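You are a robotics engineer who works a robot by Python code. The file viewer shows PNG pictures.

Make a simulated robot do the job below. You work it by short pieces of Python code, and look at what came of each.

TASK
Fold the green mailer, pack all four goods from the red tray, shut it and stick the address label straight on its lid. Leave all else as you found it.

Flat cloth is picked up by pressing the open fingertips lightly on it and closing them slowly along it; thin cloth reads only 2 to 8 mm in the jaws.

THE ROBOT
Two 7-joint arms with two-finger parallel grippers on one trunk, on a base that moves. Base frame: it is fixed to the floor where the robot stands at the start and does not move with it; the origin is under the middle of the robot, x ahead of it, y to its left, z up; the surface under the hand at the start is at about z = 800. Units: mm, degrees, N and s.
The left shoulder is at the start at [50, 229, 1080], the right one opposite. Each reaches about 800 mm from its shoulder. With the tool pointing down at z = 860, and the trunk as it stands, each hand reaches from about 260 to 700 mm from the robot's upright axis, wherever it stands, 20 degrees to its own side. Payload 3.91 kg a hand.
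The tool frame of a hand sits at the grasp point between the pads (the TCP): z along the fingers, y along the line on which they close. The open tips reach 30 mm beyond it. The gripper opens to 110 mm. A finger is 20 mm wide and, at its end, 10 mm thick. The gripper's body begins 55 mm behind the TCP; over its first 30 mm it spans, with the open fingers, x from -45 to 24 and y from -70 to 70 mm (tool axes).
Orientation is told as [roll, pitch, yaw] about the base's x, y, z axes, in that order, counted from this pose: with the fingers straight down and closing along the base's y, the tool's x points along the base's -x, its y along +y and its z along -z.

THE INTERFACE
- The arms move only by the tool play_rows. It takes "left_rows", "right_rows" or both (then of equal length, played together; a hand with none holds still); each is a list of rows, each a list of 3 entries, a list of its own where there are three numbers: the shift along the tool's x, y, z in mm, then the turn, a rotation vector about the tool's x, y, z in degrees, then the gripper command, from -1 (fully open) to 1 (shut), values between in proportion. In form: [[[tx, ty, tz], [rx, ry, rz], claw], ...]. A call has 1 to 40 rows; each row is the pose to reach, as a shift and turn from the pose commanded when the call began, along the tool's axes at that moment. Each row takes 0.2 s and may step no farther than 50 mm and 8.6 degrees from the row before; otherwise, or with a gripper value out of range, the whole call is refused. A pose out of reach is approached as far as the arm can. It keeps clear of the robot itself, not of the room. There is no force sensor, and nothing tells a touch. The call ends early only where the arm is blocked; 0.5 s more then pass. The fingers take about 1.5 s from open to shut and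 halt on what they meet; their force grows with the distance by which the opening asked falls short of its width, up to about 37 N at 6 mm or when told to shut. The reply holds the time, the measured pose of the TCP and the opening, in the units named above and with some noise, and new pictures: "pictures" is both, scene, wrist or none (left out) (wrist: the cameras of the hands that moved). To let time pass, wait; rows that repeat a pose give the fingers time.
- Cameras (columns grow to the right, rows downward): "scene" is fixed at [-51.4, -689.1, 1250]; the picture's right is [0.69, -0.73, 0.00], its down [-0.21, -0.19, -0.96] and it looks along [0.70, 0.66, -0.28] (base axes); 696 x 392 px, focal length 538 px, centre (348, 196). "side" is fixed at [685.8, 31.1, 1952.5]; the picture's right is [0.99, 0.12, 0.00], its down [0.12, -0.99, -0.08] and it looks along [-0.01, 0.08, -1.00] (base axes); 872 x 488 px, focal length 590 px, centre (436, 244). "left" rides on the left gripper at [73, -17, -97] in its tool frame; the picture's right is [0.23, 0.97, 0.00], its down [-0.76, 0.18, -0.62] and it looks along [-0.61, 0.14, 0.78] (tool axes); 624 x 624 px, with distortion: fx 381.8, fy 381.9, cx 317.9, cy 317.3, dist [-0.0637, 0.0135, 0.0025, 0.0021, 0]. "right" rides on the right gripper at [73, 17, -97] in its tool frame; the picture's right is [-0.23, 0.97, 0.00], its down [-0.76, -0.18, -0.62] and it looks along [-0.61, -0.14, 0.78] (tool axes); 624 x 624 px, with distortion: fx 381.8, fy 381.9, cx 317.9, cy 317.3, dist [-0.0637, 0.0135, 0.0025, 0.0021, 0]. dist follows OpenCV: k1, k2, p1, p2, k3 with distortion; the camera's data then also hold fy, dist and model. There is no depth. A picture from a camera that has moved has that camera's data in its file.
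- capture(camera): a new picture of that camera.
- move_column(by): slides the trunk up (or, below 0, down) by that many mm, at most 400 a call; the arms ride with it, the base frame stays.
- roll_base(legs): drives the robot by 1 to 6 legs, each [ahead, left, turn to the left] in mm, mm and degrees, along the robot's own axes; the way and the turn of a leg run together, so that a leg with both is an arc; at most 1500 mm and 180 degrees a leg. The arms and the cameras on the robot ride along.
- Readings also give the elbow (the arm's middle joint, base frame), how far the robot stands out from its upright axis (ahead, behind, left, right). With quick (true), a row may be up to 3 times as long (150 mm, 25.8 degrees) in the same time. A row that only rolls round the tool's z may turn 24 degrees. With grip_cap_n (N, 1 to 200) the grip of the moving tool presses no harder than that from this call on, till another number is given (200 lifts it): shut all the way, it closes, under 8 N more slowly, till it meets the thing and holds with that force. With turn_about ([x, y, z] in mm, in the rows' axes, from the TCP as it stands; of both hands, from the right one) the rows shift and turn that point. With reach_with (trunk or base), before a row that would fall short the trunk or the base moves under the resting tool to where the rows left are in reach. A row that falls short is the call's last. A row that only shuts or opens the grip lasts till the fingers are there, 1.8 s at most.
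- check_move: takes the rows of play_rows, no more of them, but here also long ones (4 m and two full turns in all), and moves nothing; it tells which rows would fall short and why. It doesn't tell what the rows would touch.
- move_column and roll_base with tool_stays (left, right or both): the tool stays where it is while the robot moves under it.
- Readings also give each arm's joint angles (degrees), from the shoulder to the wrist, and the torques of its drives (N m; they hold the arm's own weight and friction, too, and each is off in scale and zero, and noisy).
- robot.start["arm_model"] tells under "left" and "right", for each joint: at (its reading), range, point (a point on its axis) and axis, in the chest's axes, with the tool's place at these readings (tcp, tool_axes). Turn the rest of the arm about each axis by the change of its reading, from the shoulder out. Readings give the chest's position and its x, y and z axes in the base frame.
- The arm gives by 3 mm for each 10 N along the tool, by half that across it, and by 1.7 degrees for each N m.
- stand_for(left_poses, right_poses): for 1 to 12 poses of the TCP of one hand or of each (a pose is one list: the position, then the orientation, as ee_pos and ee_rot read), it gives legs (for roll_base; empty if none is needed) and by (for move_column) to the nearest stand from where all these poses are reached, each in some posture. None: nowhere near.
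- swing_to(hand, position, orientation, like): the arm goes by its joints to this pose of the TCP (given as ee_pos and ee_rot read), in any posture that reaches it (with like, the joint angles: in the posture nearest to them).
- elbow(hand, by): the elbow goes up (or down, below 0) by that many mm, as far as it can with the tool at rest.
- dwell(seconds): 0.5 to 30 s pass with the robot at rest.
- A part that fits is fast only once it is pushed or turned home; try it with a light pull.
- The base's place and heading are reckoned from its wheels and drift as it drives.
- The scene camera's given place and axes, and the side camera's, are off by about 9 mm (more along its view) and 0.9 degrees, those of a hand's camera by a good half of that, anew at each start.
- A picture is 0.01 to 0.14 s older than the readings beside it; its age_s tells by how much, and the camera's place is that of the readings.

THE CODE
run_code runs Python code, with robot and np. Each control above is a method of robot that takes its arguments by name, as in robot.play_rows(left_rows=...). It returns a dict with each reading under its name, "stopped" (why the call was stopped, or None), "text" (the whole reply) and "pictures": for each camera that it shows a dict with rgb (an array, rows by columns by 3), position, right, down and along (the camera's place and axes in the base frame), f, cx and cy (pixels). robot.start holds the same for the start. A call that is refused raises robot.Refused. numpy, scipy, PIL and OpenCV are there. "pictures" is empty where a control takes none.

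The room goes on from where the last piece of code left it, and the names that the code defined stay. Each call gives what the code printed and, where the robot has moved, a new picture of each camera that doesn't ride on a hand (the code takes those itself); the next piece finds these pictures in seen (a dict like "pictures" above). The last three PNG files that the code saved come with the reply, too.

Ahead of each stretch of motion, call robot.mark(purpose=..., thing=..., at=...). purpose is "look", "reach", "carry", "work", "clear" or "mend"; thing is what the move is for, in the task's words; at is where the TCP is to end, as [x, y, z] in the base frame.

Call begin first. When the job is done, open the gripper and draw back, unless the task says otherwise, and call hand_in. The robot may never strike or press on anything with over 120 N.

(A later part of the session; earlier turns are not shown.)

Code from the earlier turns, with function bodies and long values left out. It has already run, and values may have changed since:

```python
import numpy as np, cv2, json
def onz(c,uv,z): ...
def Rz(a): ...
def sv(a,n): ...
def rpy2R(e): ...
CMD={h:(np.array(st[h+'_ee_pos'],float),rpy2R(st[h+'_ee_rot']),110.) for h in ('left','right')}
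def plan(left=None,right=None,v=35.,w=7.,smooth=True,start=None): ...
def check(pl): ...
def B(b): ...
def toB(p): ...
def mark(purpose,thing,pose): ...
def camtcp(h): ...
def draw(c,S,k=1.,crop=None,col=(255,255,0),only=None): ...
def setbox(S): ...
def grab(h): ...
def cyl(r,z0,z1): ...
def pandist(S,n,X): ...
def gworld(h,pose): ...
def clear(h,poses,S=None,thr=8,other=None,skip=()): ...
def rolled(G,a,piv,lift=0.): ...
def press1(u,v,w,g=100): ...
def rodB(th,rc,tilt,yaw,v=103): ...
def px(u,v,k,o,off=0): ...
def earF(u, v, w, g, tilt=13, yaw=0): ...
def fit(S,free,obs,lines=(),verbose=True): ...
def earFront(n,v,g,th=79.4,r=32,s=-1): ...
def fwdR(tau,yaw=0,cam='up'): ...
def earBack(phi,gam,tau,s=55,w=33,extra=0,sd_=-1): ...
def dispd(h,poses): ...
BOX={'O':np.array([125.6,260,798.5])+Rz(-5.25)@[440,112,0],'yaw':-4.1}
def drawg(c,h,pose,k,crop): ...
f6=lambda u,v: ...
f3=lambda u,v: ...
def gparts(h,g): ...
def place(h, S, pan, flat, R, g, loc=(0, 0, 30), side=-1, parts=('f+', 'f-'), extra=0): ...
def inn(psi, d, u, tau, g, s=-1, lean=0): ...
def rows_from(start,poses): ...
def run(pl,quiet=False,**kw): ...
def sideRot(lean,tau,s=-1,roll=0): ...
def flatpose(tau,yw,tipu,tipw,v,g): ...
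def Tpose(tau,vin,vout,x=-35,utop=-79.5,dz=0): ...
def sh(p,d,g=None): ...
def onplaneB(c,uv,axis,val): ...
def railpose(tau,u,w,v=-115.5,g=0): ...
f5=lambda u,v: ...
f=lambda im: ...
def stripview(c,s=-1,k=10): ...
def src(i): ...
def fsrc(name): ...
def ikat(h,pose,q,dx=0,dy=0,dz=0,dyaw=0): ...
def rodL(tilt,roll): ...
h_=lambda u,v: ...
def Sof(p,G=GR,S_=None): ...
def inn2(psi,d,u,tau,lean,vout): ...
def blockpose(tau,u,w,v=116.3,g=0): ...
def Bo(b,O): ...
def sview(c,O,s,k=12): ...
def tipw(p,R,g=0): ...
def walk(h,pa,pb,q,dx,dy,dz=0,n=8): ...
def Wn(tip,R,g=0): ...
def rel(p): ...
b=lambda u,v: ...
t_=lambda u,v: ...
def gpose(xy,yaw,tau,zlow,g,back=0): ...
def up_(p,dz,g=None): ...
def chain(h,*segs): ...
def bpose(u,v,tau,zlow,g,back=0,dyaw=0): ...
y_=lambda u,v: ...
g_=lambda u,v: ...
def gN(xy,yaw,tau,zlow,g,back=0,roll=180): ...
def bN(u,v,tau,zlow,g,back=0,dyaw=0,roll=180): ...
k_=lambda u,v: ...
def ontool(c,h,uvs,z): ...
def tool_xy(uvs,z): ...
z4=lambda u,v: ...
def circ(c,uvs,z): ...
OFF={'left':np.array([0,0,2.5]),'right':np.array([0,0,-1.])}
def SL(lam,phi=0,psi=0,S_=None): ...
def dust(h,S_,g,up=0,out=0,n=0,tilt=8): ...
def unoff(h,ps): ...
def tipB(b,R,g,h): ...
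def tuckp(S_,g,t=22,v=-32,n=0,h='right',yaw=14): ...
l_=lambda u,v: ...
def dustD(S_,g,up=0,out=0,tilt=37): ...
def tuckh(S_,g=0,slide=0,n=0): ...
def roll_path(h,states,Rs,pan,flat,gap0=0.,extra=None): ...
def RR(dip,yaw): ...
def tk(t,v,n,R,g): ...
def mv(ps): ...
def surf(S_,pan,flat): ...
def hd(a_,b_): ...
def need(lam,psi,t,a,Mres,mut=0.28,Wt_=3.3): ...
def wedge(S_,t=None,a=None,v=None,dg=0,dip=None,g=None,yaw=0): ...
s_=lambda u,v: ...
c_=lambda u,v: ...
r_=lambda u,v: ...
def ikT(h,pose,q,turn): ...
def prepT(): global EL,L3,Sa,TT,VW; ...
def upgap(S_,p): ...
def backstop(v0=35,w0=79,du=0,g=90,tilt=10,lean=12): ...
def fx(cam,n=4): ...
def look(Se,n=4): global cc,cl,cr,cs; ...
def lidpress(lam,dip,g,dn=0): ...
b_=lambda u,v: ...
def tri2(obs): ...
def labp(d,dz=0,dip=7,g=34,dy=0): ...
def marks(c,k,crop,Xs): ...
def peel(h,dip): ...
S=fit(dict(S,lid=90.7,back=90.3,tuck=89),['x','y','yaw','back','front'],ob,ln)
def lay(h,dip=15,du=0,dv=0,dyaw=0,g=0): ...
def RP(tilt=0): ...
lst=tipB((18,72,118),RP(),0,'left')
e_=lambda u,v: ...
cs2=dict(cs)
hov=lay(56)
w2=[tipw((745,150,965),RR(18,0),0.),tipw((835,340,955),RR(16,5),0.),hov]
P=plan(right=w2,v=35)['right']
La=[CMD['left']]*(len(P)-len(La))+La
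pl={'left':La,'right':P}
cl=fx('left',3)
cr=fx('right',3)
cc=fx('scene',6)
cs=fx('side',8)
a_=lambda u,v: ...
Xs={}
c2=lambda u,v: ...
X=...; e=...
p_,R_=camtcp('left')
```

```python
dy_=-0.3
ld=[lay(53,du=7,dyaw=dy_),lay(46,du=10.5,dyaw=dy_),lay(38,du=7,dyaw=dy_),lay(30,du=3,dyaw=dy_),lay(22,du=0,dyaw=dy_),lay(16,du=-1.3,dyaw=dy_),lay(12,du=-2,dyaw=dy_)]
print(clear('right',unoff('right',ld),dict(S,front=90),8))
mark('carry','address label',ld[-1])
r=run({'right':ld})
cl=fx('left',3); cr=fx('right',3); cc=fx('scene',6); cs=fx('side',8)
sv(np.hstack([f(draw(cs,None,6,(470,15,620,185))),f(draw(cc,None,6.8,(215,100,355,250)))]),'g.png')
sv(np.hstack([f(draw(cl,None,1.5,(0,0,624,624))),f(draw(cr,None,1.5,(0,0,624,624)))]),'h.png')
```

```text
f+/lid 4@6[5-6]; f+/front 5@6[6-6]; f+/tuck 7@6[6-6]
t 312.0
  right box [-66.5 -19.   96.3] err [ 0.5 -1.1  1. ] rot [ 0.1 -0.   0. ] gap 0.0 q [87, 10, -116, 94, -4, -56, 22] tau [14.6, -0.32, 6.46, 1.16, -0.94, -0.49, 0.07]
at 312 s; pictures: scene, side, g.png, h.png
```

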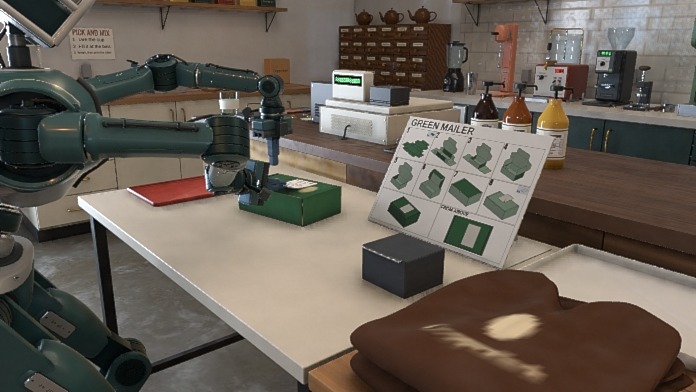

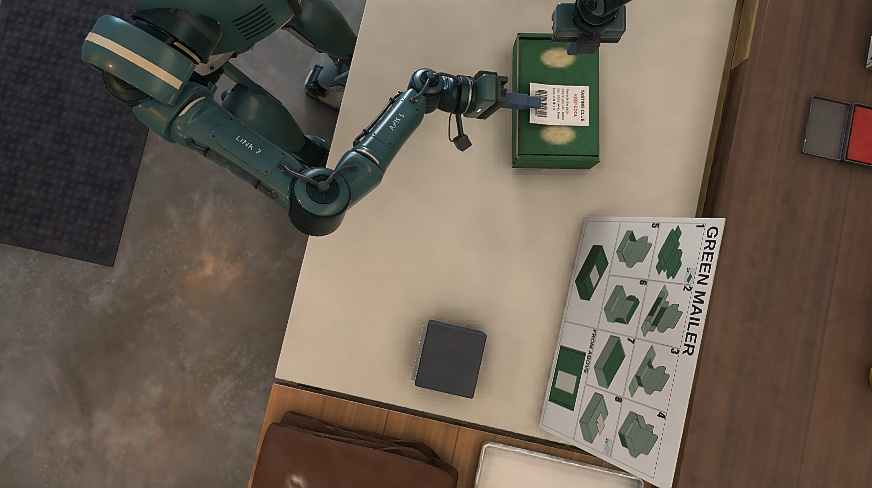

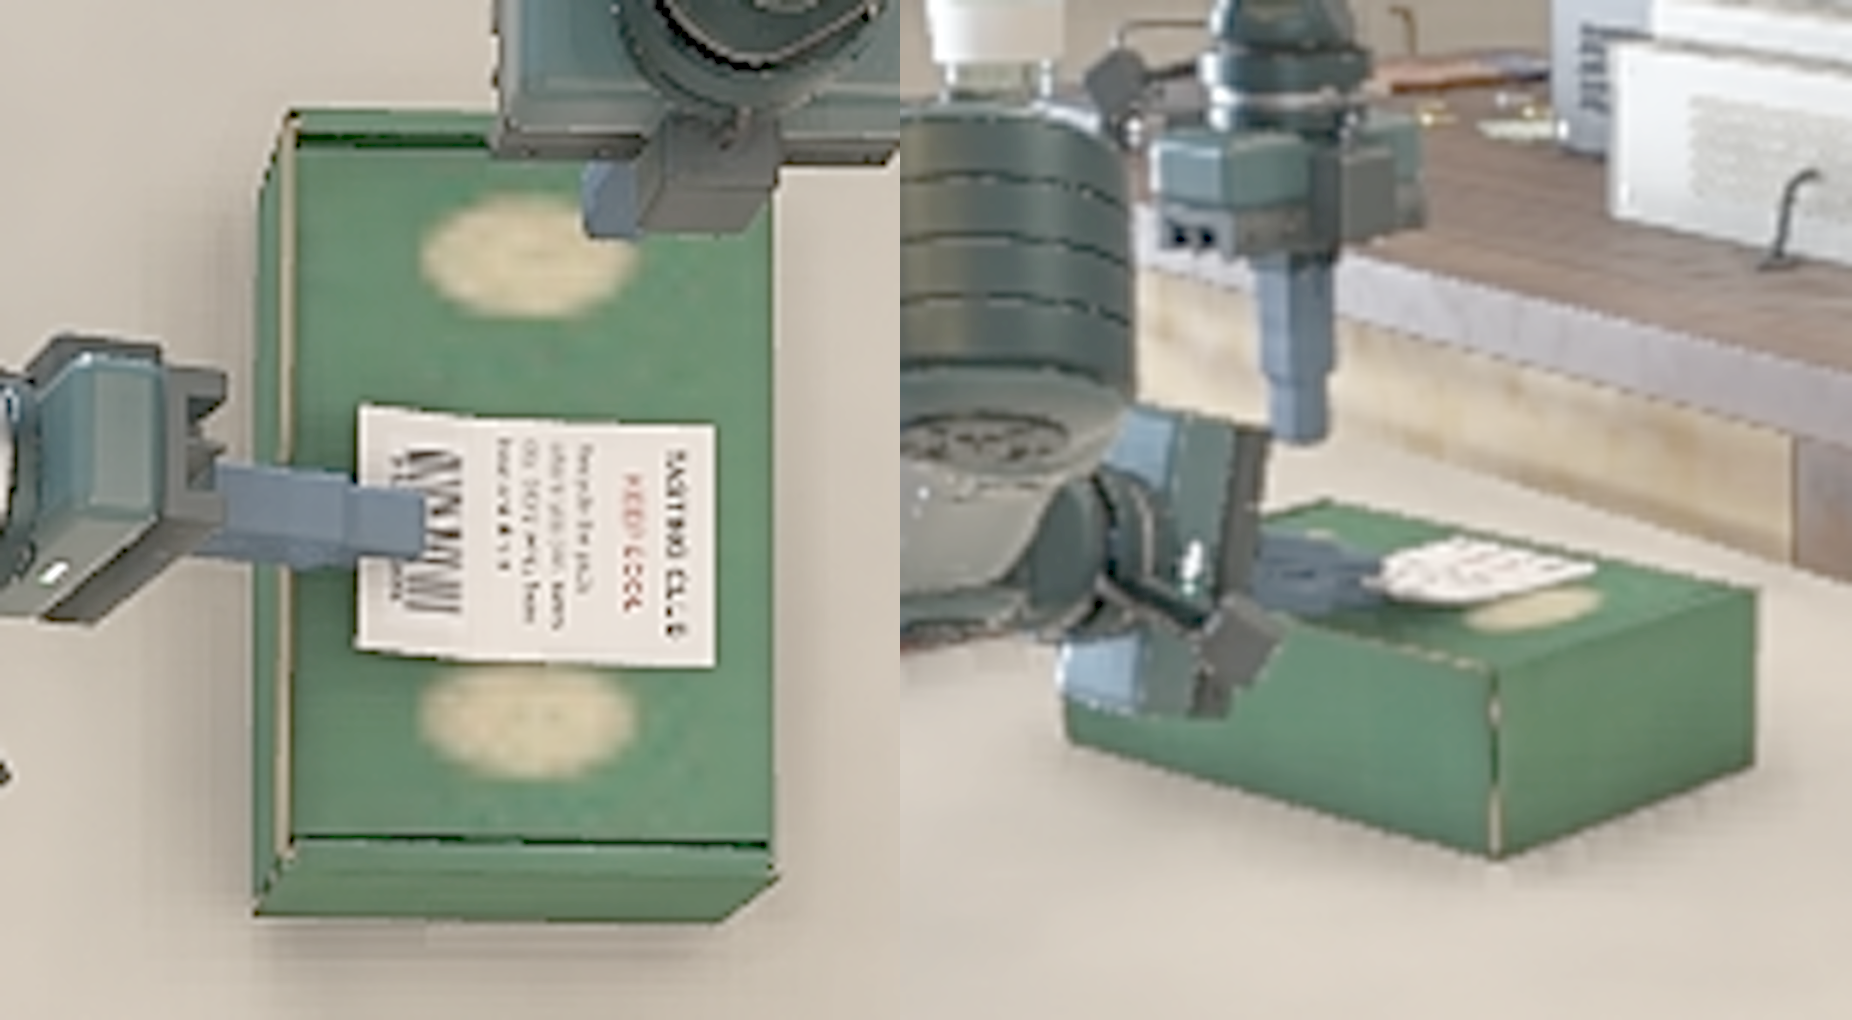

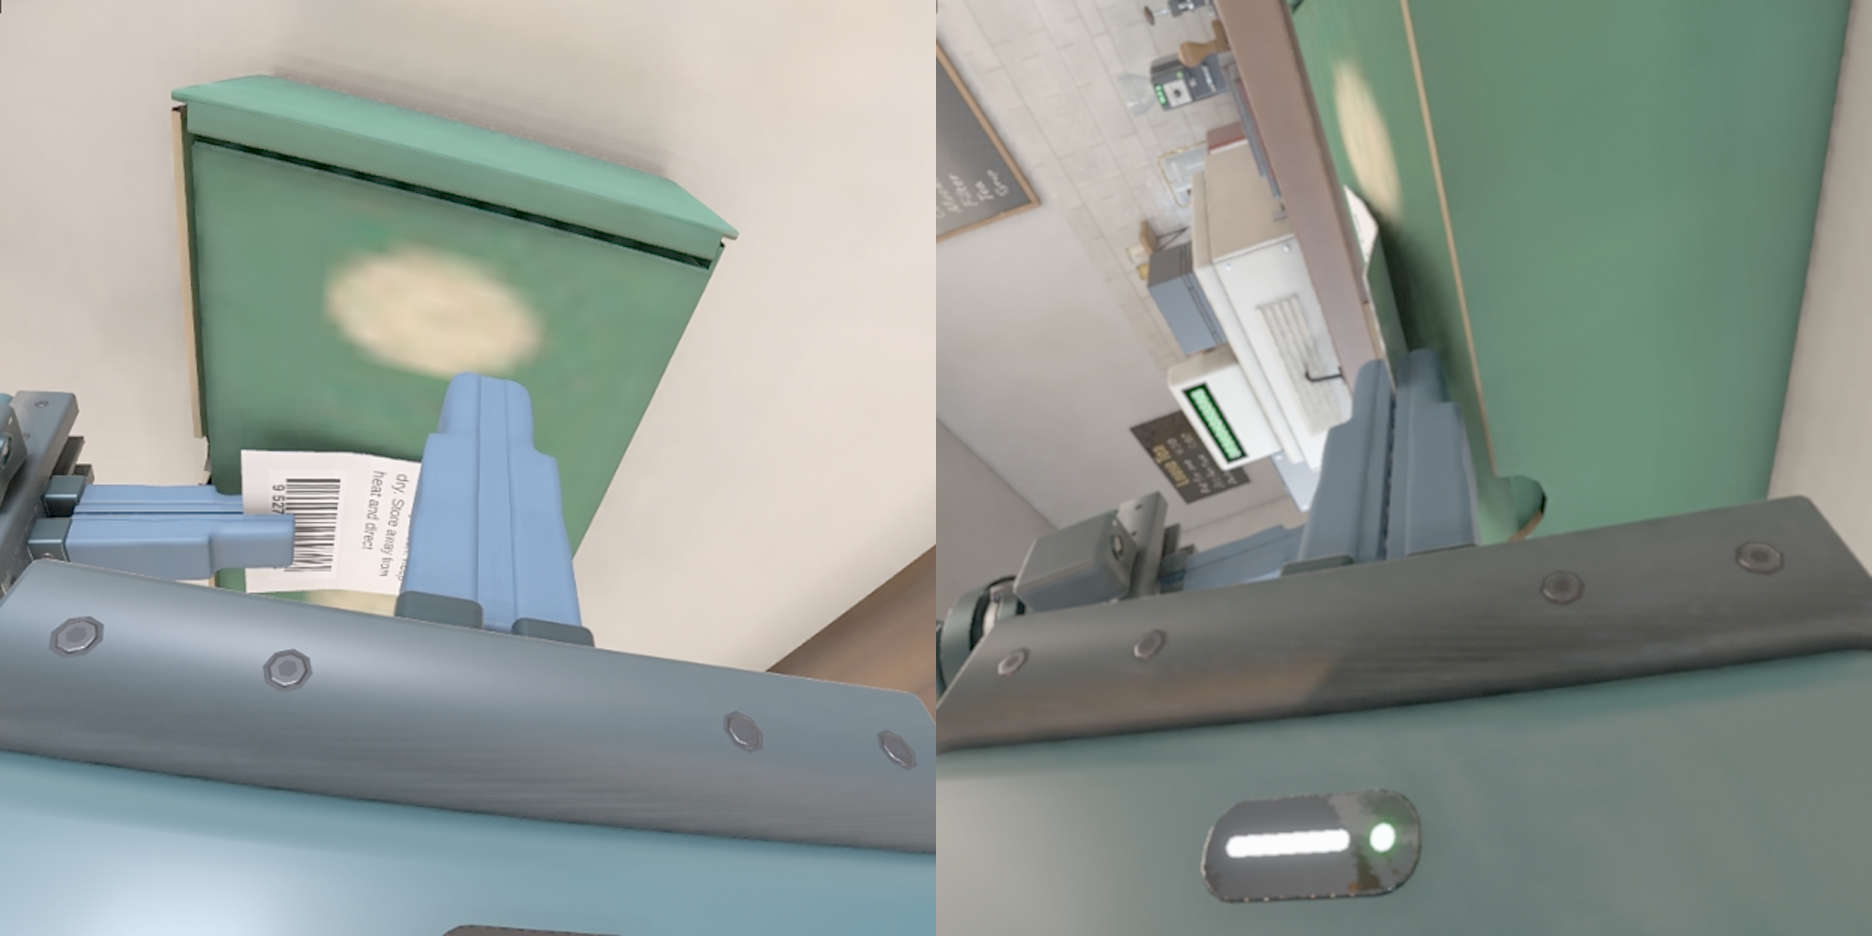

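```python
VC=-19
def prs(u,w,g=0,tilt=2.4): return tipB((u,VC,w),RP(tilt),g,'left')
La=chain('left',([tipB((21,15,104),RP(1.8),0,'left'),prs(22,88)],24,5))['left']+[prs(22,80),prs(22,75.5),prs(22,72.5),prs(22,72.5)]
print(len(La),[hd(a,CMD['right']) for a in La]); assert check({'left':La})
mark('work','address label',La[-1])
r=run({'left':La})
cl=fx('left',2); cr=fx('right',3); cc=fx('scene',6); cs=fx('side',6)
sv(np.hstack([f(draw(cs,None,6,(470,15,620,185))),f(draw(cc,None,6.8,(215,100,355,250)))]),'g.png')
sv(np.hstack([f(draw(cl,None,1.5,(0,0,624,624))),f(draw(cr,None,1.5,(0,0,624,624)))]),'h.png')
```

```text
10 [78, 64, 53, 47, 45, 43, 41, 41, 40, 40]
t 314.1
  left box [ 19.5 -19.5 108.6] err [-1.2 -0.5  3.6] rot [-0.1  0.2  0. ] gap 0.1 q [96, 6, -110, 37, 107, -82, -34] tau [18.4, -0.34, 4.06, -1.54, -0.04, 0.33, 0.0]
at 314 s; pictures: scene, side, g.png, h.png
```

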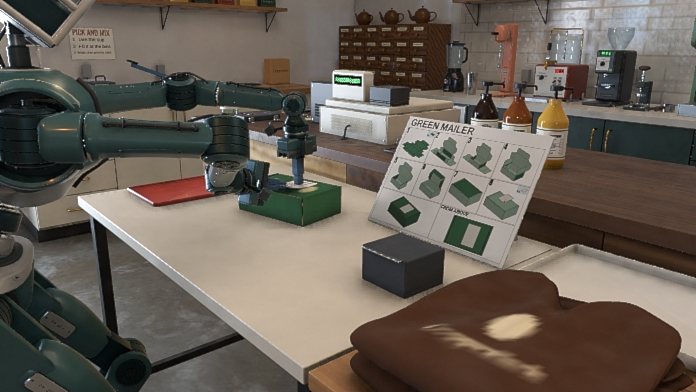

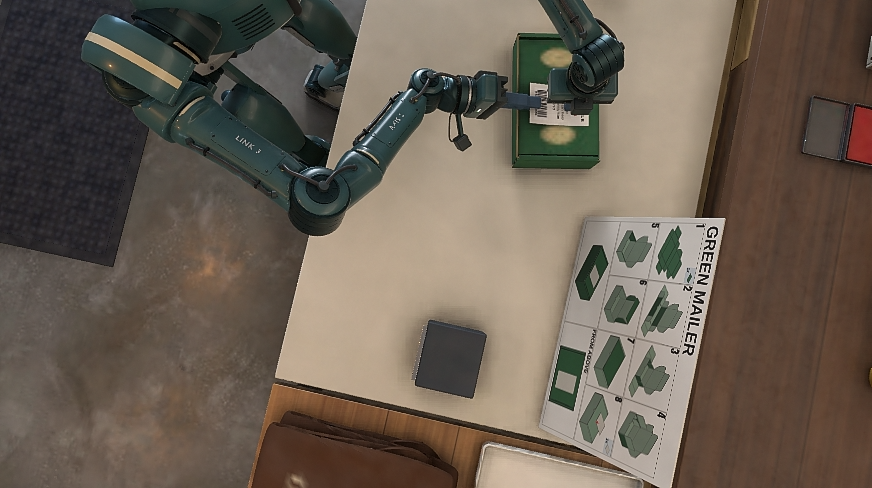

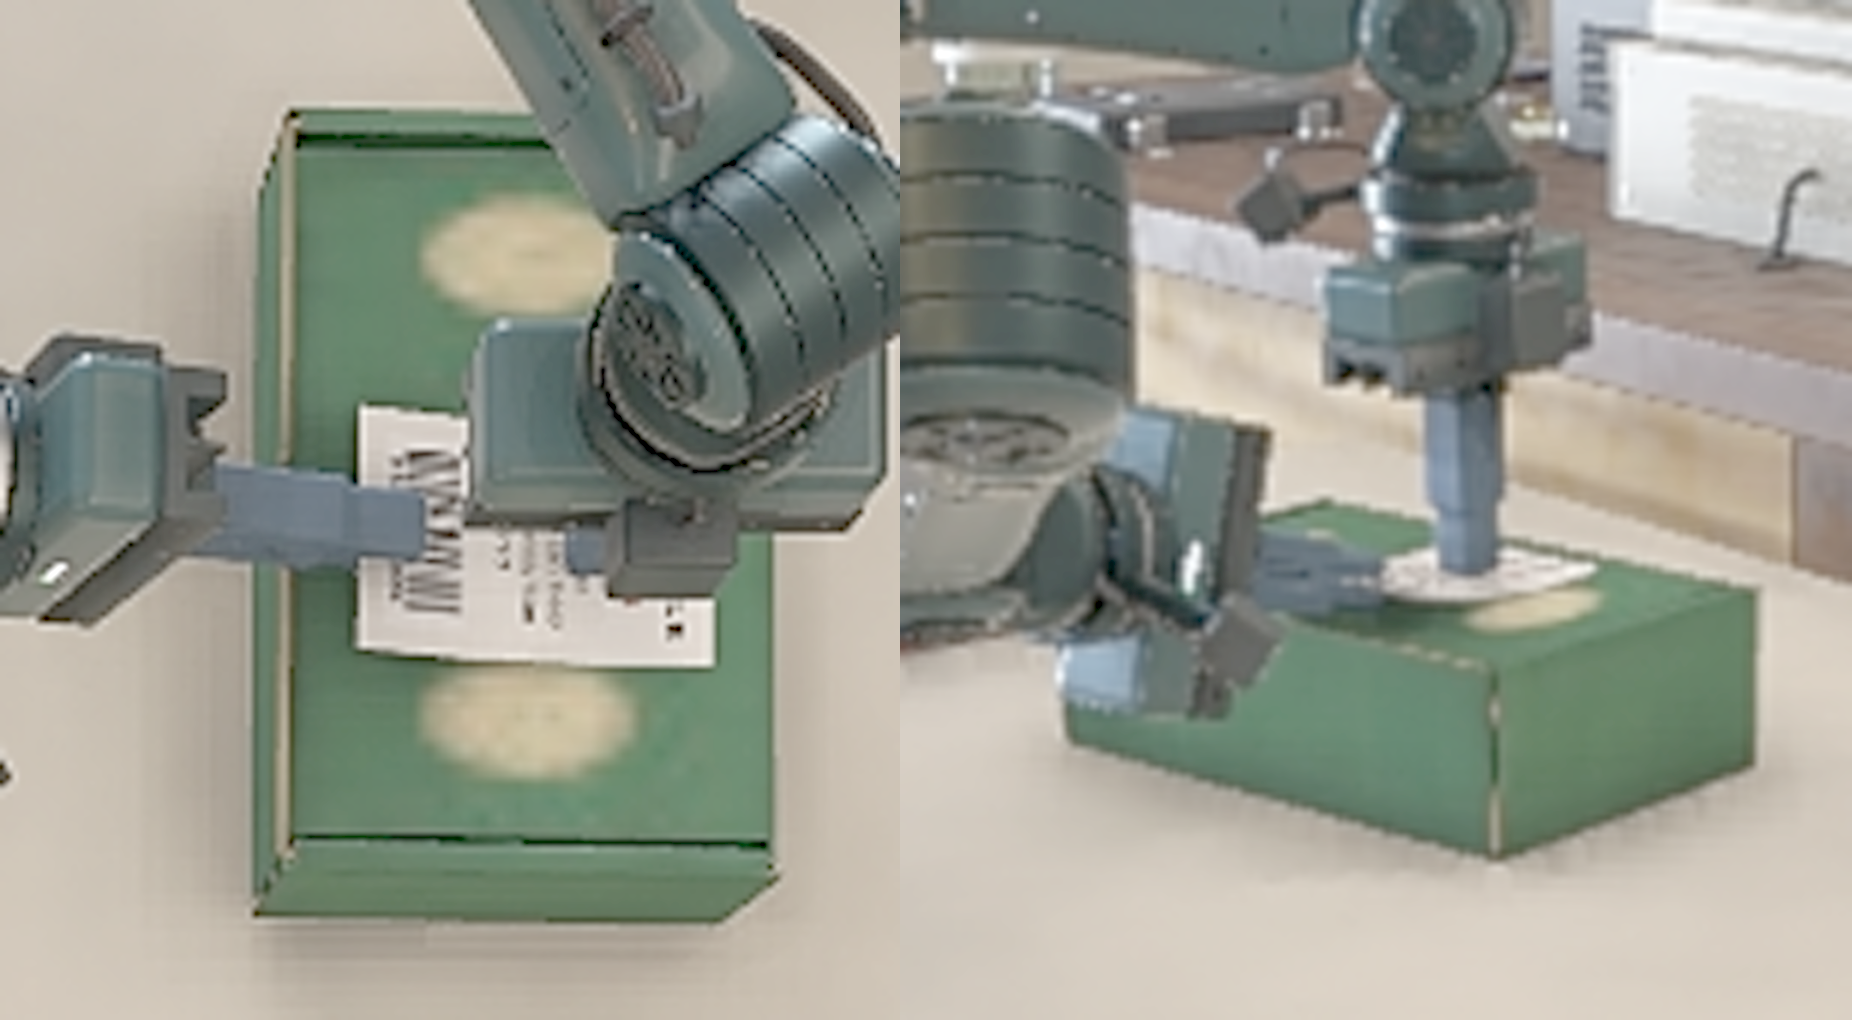

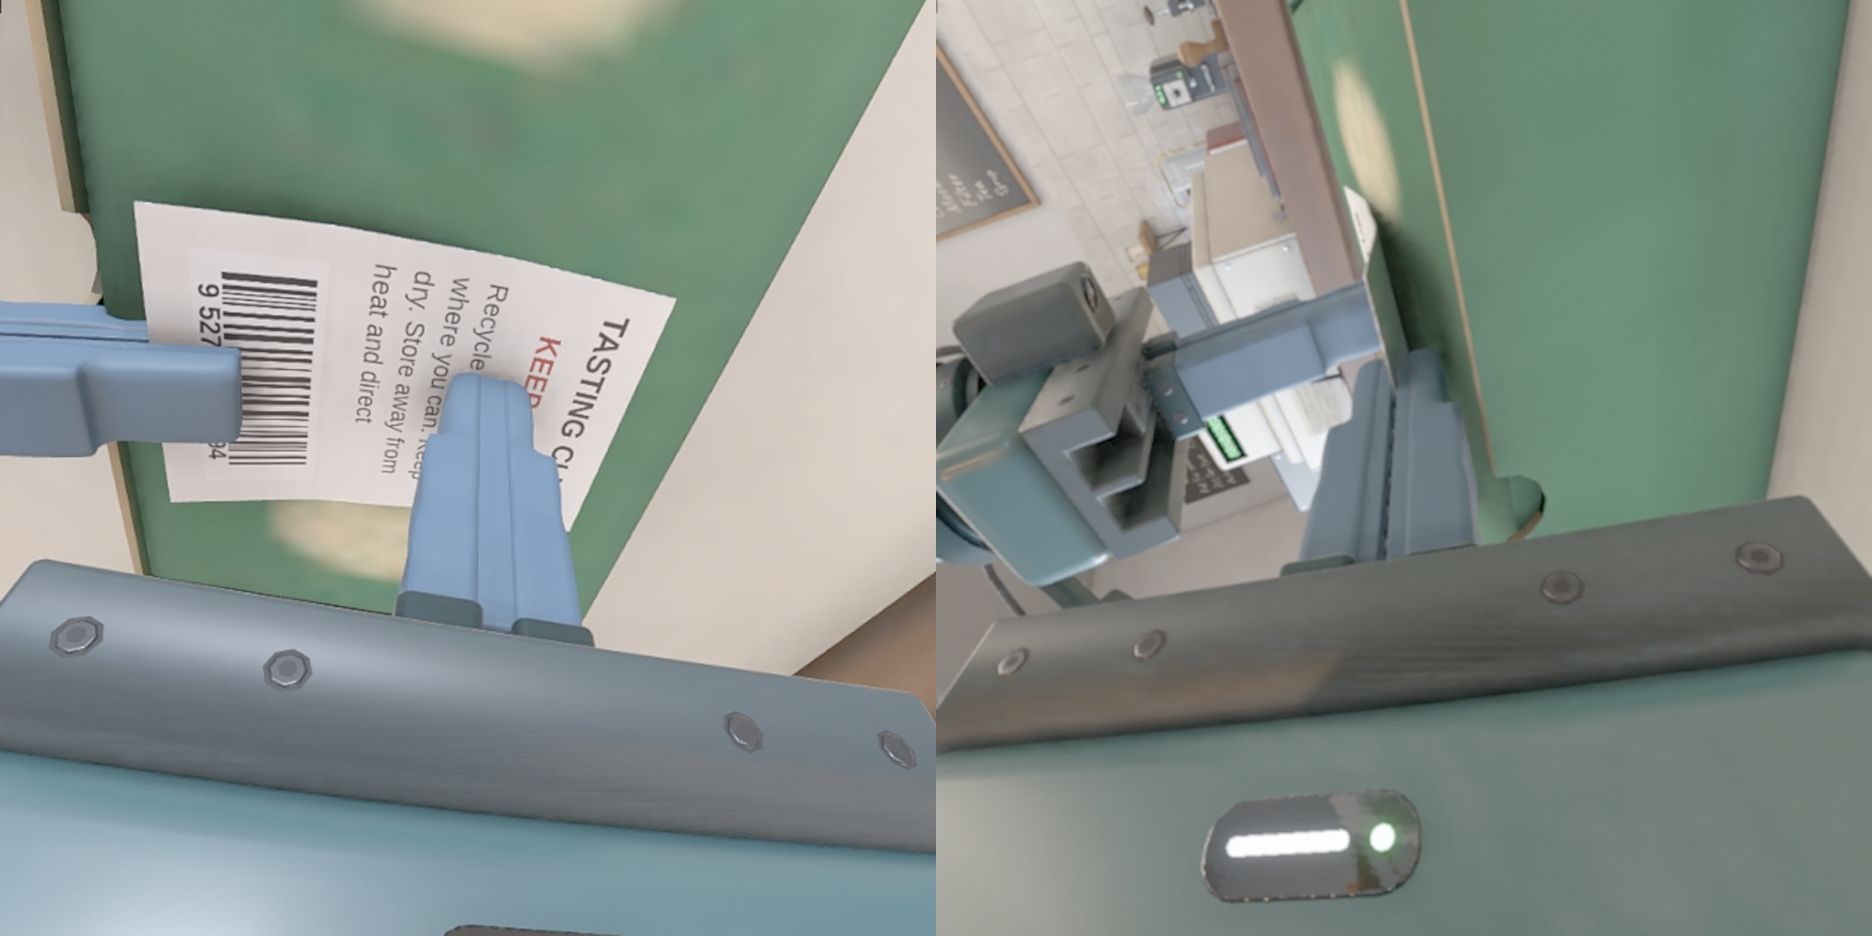

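```python
pR=CMD['right']; upv=np.sign(pR[1][2,1])*pR[1][:,1]
o1=(pR[0]+upv*4.5,pR[1],10.)
rest=tipw(B((-175,-120,150)),Rz(BOX['yaw'])@RR(32,-3),110.)
Ra=[(pR[0]+upv*2,pR[1],10.),o1,o1,sh(o1,(-8,0,0.5)),sh(o1,(-24,0,1.5)),sh(o1,(-46,0,4))]
Ra+=plan(right=[(sh(o1,(-80,-18,18))[0],Rz(BOX['yaw'])@RR(19,-1),36.),rest],v=24,start=dict(CMD,right=Ra[-1]))['right']
sp=[prs(22-22.5*x,70.5-0.95*x,92*x) for x in np.linspace(0,1,11)[1:]]
La=[CMD['left']]*3+[prs(22,71.5),prs(22,70.5),prs(22,70.5)]+sp+[sp[-1]]
Ra+=[Ra[-1]]*(len(La)-len(Ra))
print(len(La),len(Ra),[hd(a_,b_) for a_,b_ in zip(La,Ra)],clear('right',unoff('right',Ra),dict(S,front=90),8))
pl={'left':La,'right':Ra}; assert check(pl)
mark('clear','address label',rest)
r=run({'left':La[:6],'right':Ra[:6]})
cl1=fx('left',1); cs1=fx('side',3); cc1=fx('scene',3)
sv(np.hstack([f(draw(cs1,None,6,(470,15,620,185))),f(draw(cc1,None,6.8,(215,100,355,250)))]),'g.png')
sv(f(draw(cl1,None,1.5,(0,0,624,624))),'h.png')
```

```text
17 17 [38, 38, 38, 45, 52, 61, 62, 66, 70, 75, 81, 87, 95, 103, 107, 105, 105] f+/front 2@0[0-4]; f+/lid 1@0[0-4]; f+/tuck 4@0[0-4]
t 316.5
  left box [ 19.4 -19.5 108.1] err [-1.3 -0.5  5.1] rot [-0.1  0.2  0. ] gap 0.1 q [96, 6, -110, 37, 107, -82, -34] tau [17.67, 0.24, 2.88, -1.5, -0.27, 0.31, 0.02]
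  right box [-110.6  -16.8  103.5] err [ 1.2  1.  -0.1] rot [ 0. -0.  0.] gap 10.0 q [89, 14, -117, 106, -5, -63, 22] tau [13.02, -0.35, 6.21, 1.01, -0.97, -0.34, 0.12]
at 316 s; pictures: scene, side, g.png, h.png
```

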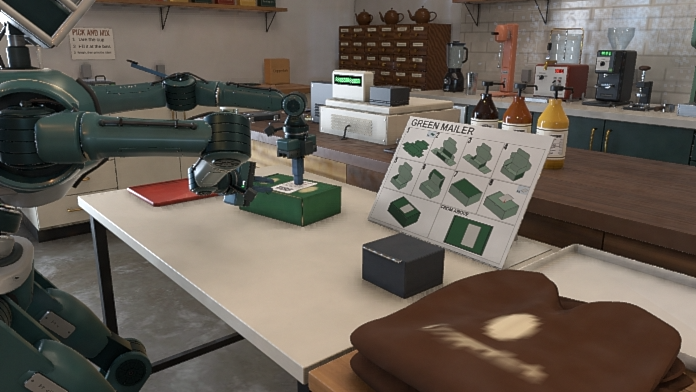

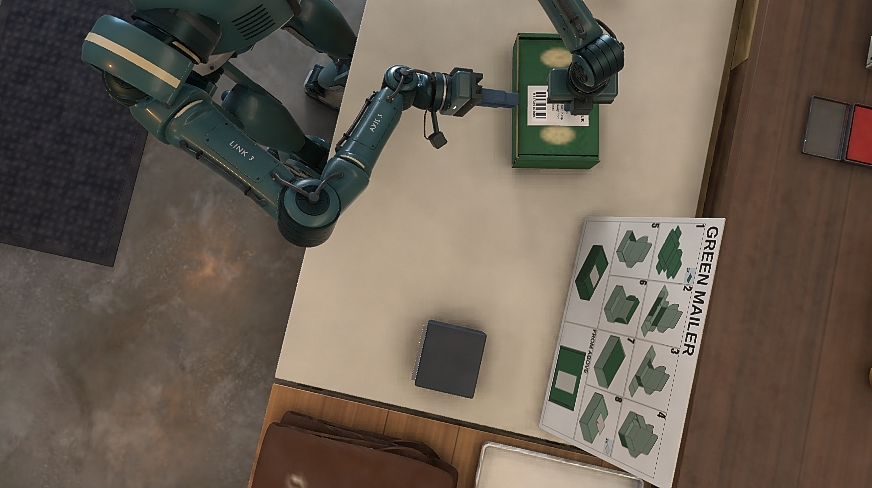

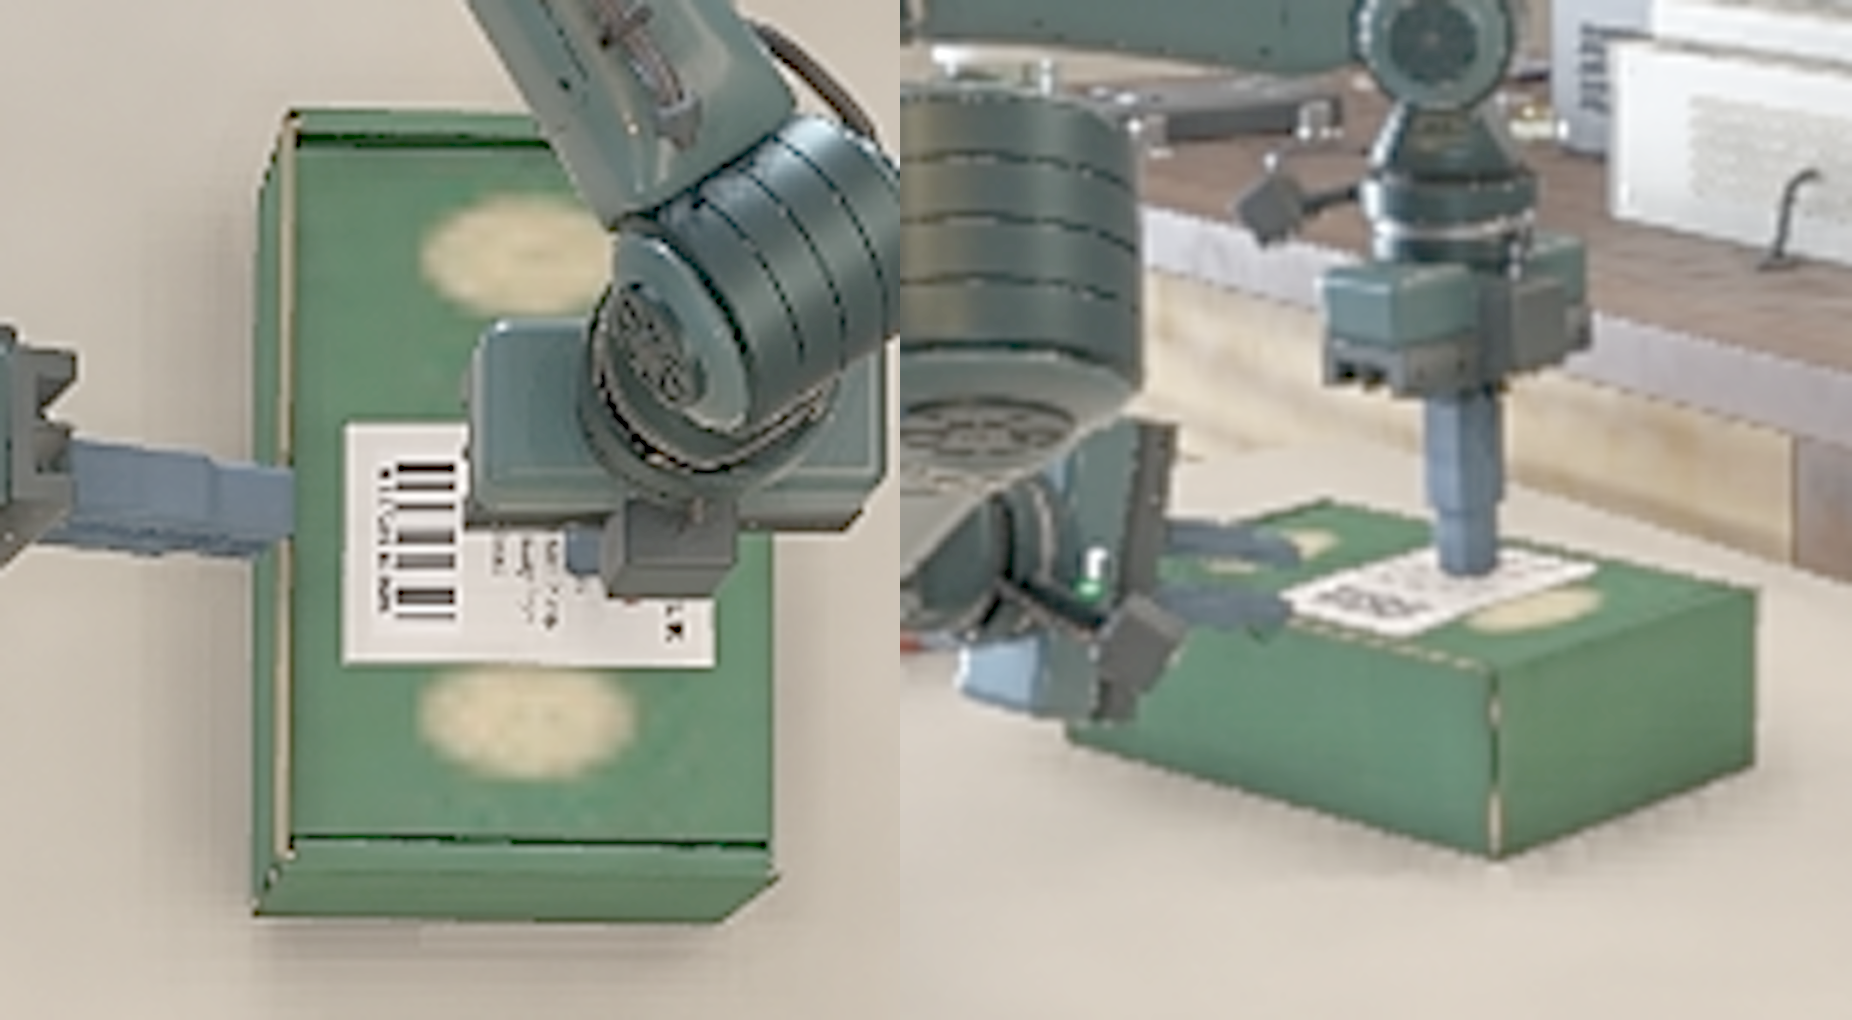

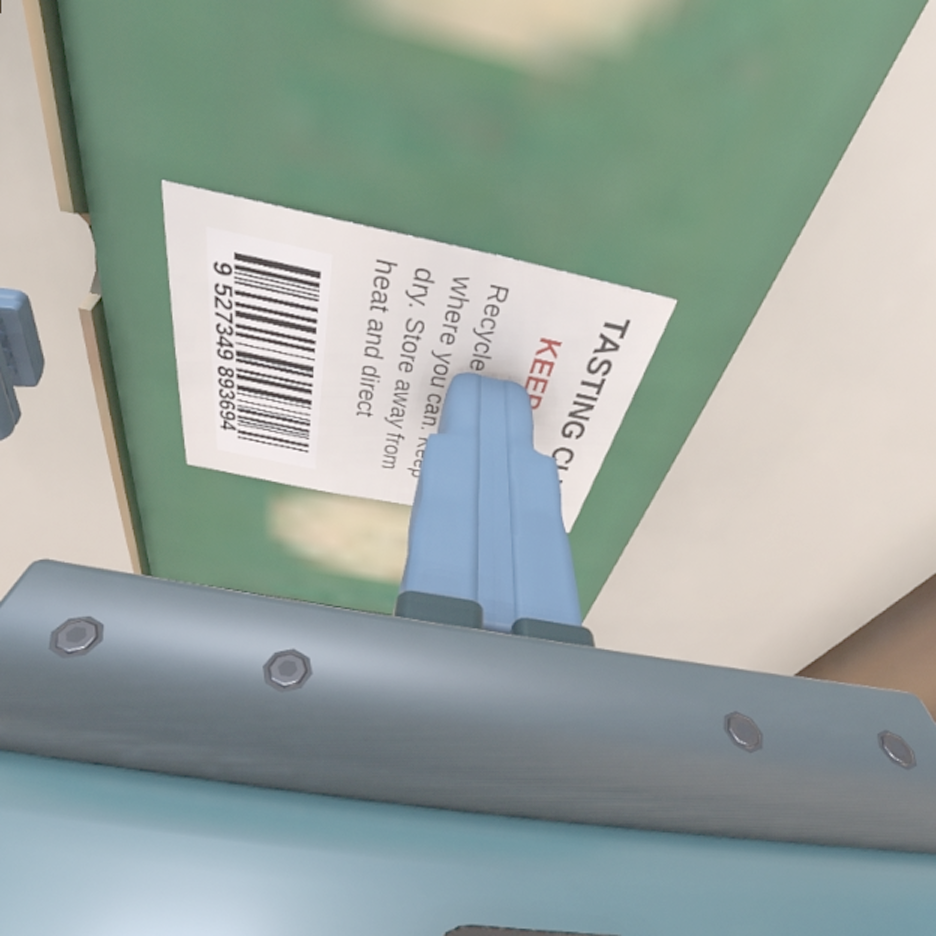

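```python
mark('work','address label',La[-1])
r=run({'left':La[6:],'right':Ra[6:]})
cl=fx('left',2); cr=fx('right',2); cc=fx('scene',5); cs=fx('side',5)
sv(np.hstack([f(draw(cs,None,6,(470,15,620,185))),f(draw(cc,None,6.8,(215,100,355,250)))]),'g.png')
sv(np.hstack([f(draw(cl,None,1.5,(0,0,624,624))),f(draw(cr,None,1.5,(0,0,624,624)))]),'h.png')
```

```text
t 318.9
  left box [  0.1 -19.  110. ] err [1.8 0.  8. ] rot [-0.4  0.2  0.3] gap 91.3 q [98, 10, -111, 47, 108, -80, -28] tau [11.55, -1.65, 2.67, 1.34, 0.73, -0.35, -0.01]
  right box [-199.3 -118.6  166.1] err [1.1 0.1 0.2] rot [-0.  -0.   0.1] gap 110.2 q [111, 37, -120, 127, 27, -53, 7] tau [11.56, -1.68, 5.92, 0.02, -0.81, -0.29, 0.13]
at 319 s; pictures: scene, side, g.png, h.png
```

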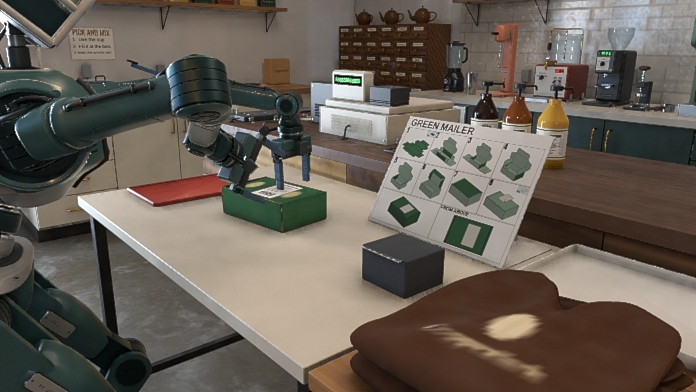

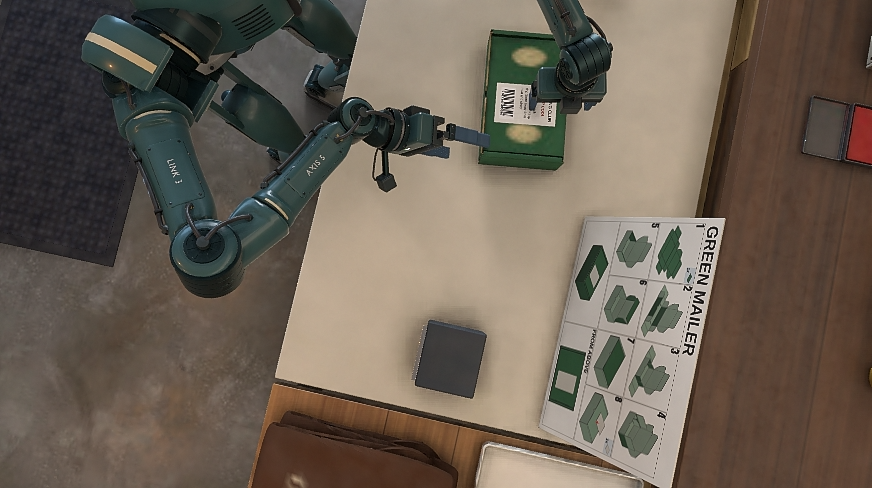

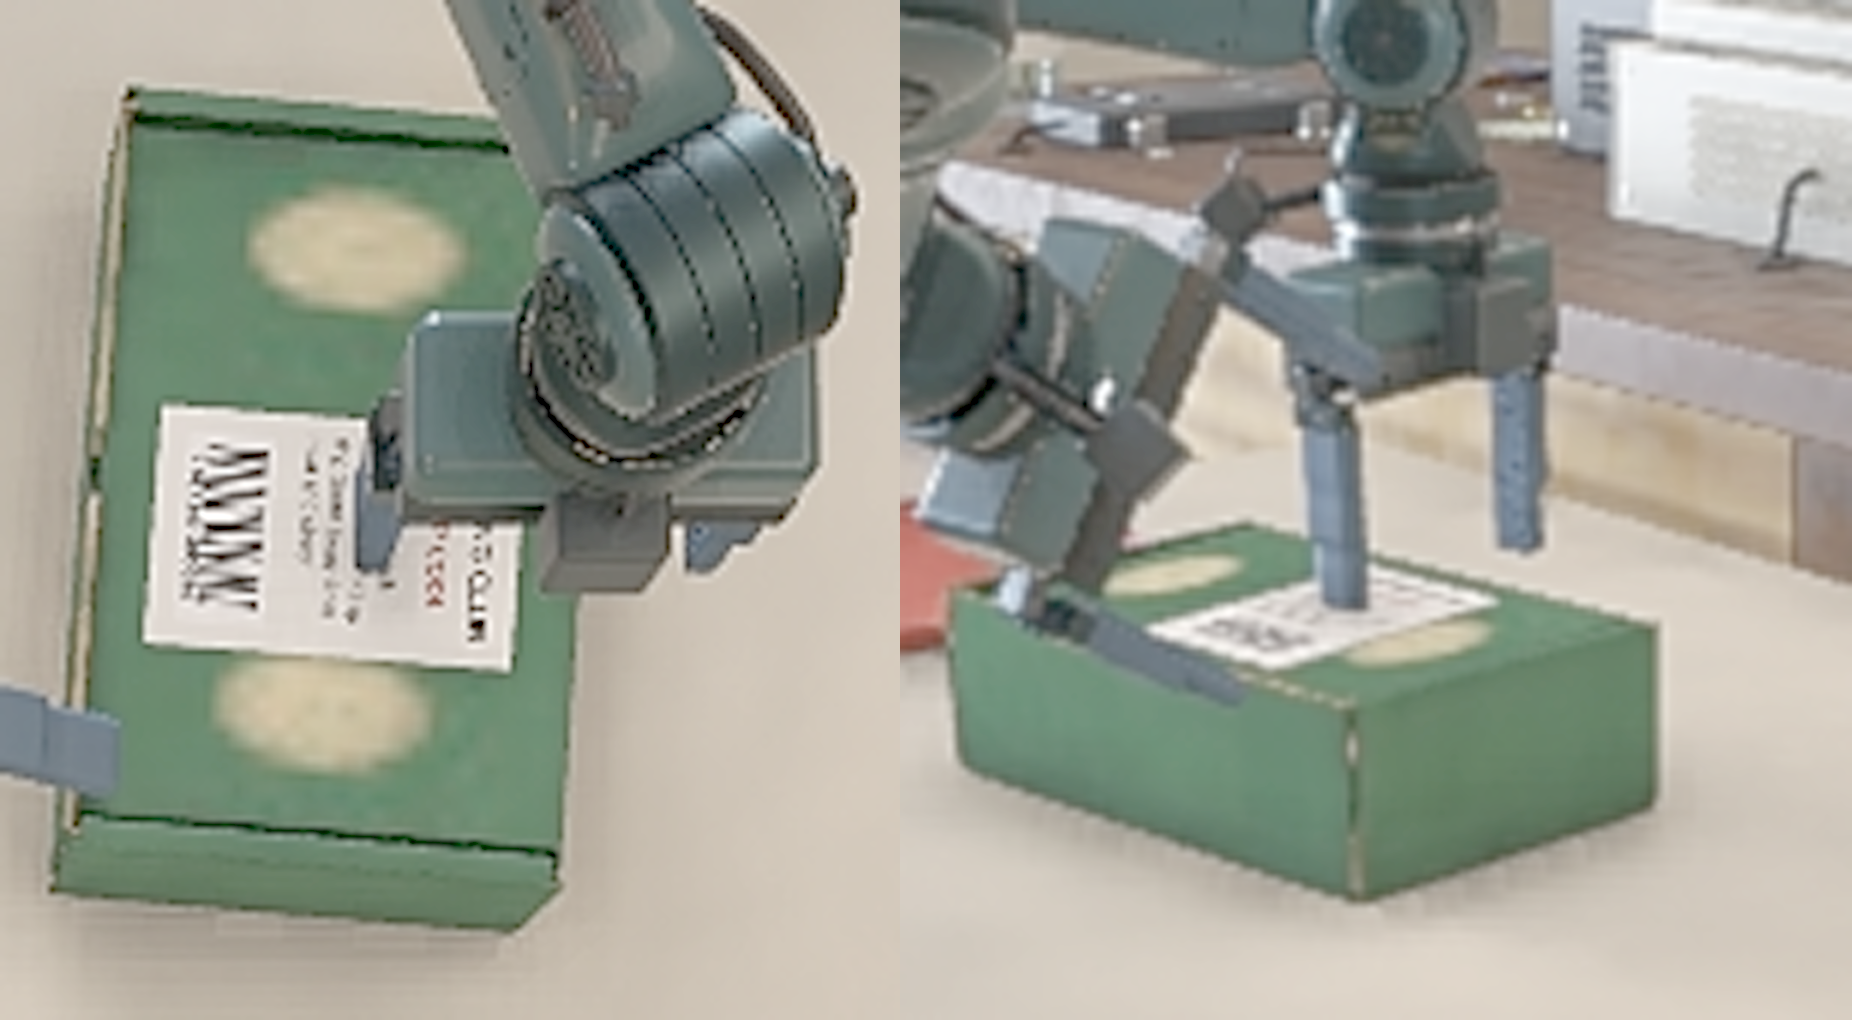

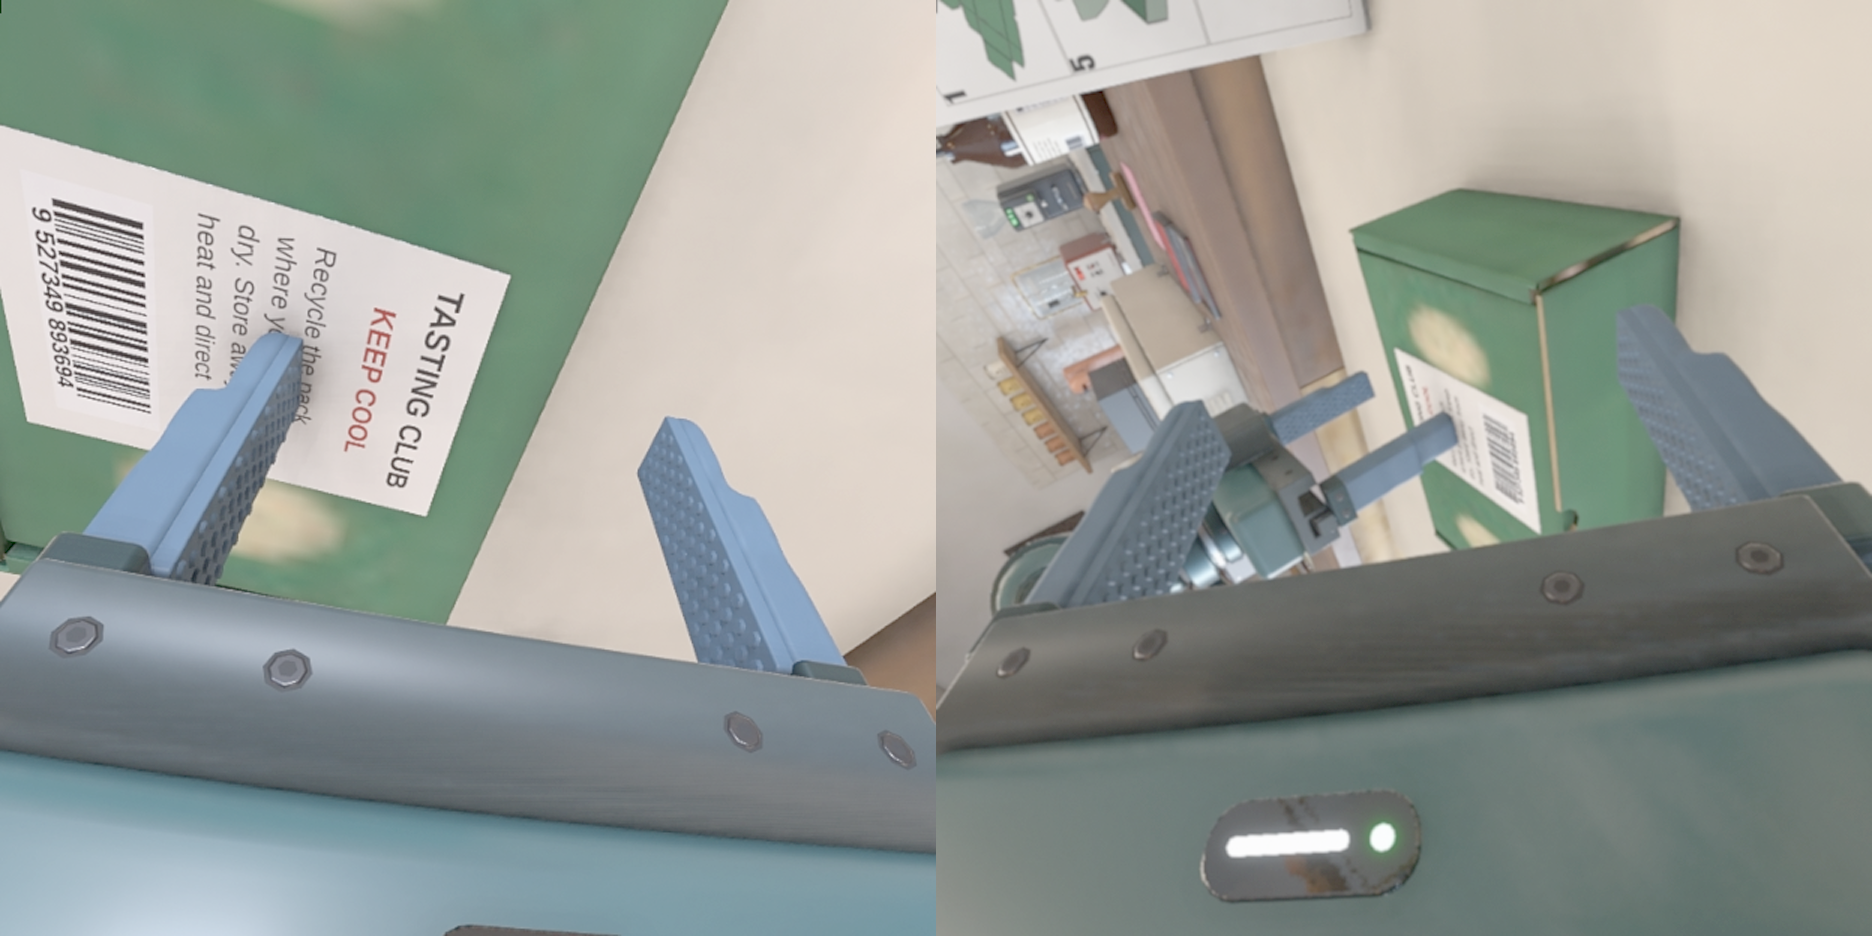

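```python
a_=lambda u,v:px(u,v,6,(470,15)); c2=lambda u,v:px(u,v,6.8,(215,100),900); e_=lambda u,v:px(u,v,1.5,(0,0),936); l_=lambda u,v:px(u,v,1.5,(0,0))
ob=[(cs,'sideL',(-77,194.5),a_(128,88)),(cs,'sideR',(77,-194.5),a_(562,888)),(cs,'base',(-76,-119.5),a_(52,890)),(cs,'base',(76,-119.5),a_(514,933)),(cs,'lid',(150.5,-108),a_(555,853)),
(cc,'base',(-76,-119.5),c2(1360,901)),(cc,'base',(76,-119.5),c2(1655,805)),(cc,'sideR',(77,-194.5),c2(1658,625)),(cc,'base',(-76,119.5),c2(960,768)),(cc,'sideL',(77,194.5),c2(1250,522)),
(cr,'sideR',(77,-194.5),e_(1352,231)),(cr,'base',(76,-119.5),e_(1460,188)),(cr,'base',(-76,-119.5),e_(1680,217))]
S=fit(dict(S,x=S['x']-58,y=S['y']-4,yaw=1.5,front=89,lid=92),['x','y','yaw'],ob); setbox(S)
for nm,o in (('FR',[(cs,a_(510,671)),(cr,e_(1396,348)),(cl,l_(427,517))]),('NR',[(cs,a_(143,642)),(cr,e_(1525,414)),(cl,l_(28,421))]),('NL',[(cs,a_(162,405)),(cr,e_(1539,532))])):
    X,e=tri2(o); print(nm,np.round(toB(X),1),e)
p_,R_=np.array(r['left_ee_pos']),rpy2R(r['left_ee_rot'])
for k in (-1,1): print('left tip',np.round(toB(p_-OFF['left']+R_@[0,k*50.6,30]),1))
print('cl finger on label',np.round(toB(onz(cl,[l_(280,335)],798.5+74)[0]),1),'label FL',np.round(toB(onz(cl,[l_(511,275)],798.5+76)[0]),1))
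sv(f(draw(cr,None,4,(250,100,520,380))),'h.png')
```

```text
{'x': 829.2, 'y': 418.2, 'yaw': 2.1} res [1, 1, 2, -1, 1, 0, 0, 0, 2, -1, 1, -1, 0, -1, 0, -1, 1, -1, 0, -1, 0, 0, 2, 0, 3, 0]
FR [ 54.7 -54.9  78.4] [[0.6, -0.4], [1.1, -0.3], [-1.8, 1.6]]
NR [-58.5 -54.9  74.7] [[1.3, 0.1], [3.7, 1.2], [-2.8, 3.2]]
NL [-59.4  18.8  77.7] [[0.7, 0.8], [1.0, 2.4]]
left tip [ 10.6 -18.9  75.6]
left tip [111.5 -11.7  79.5]
cl finger on label [ 7.2 -9.3 74. ] label FL [55.6 21.  76. ]
at 319 s; pictures: h.png
```

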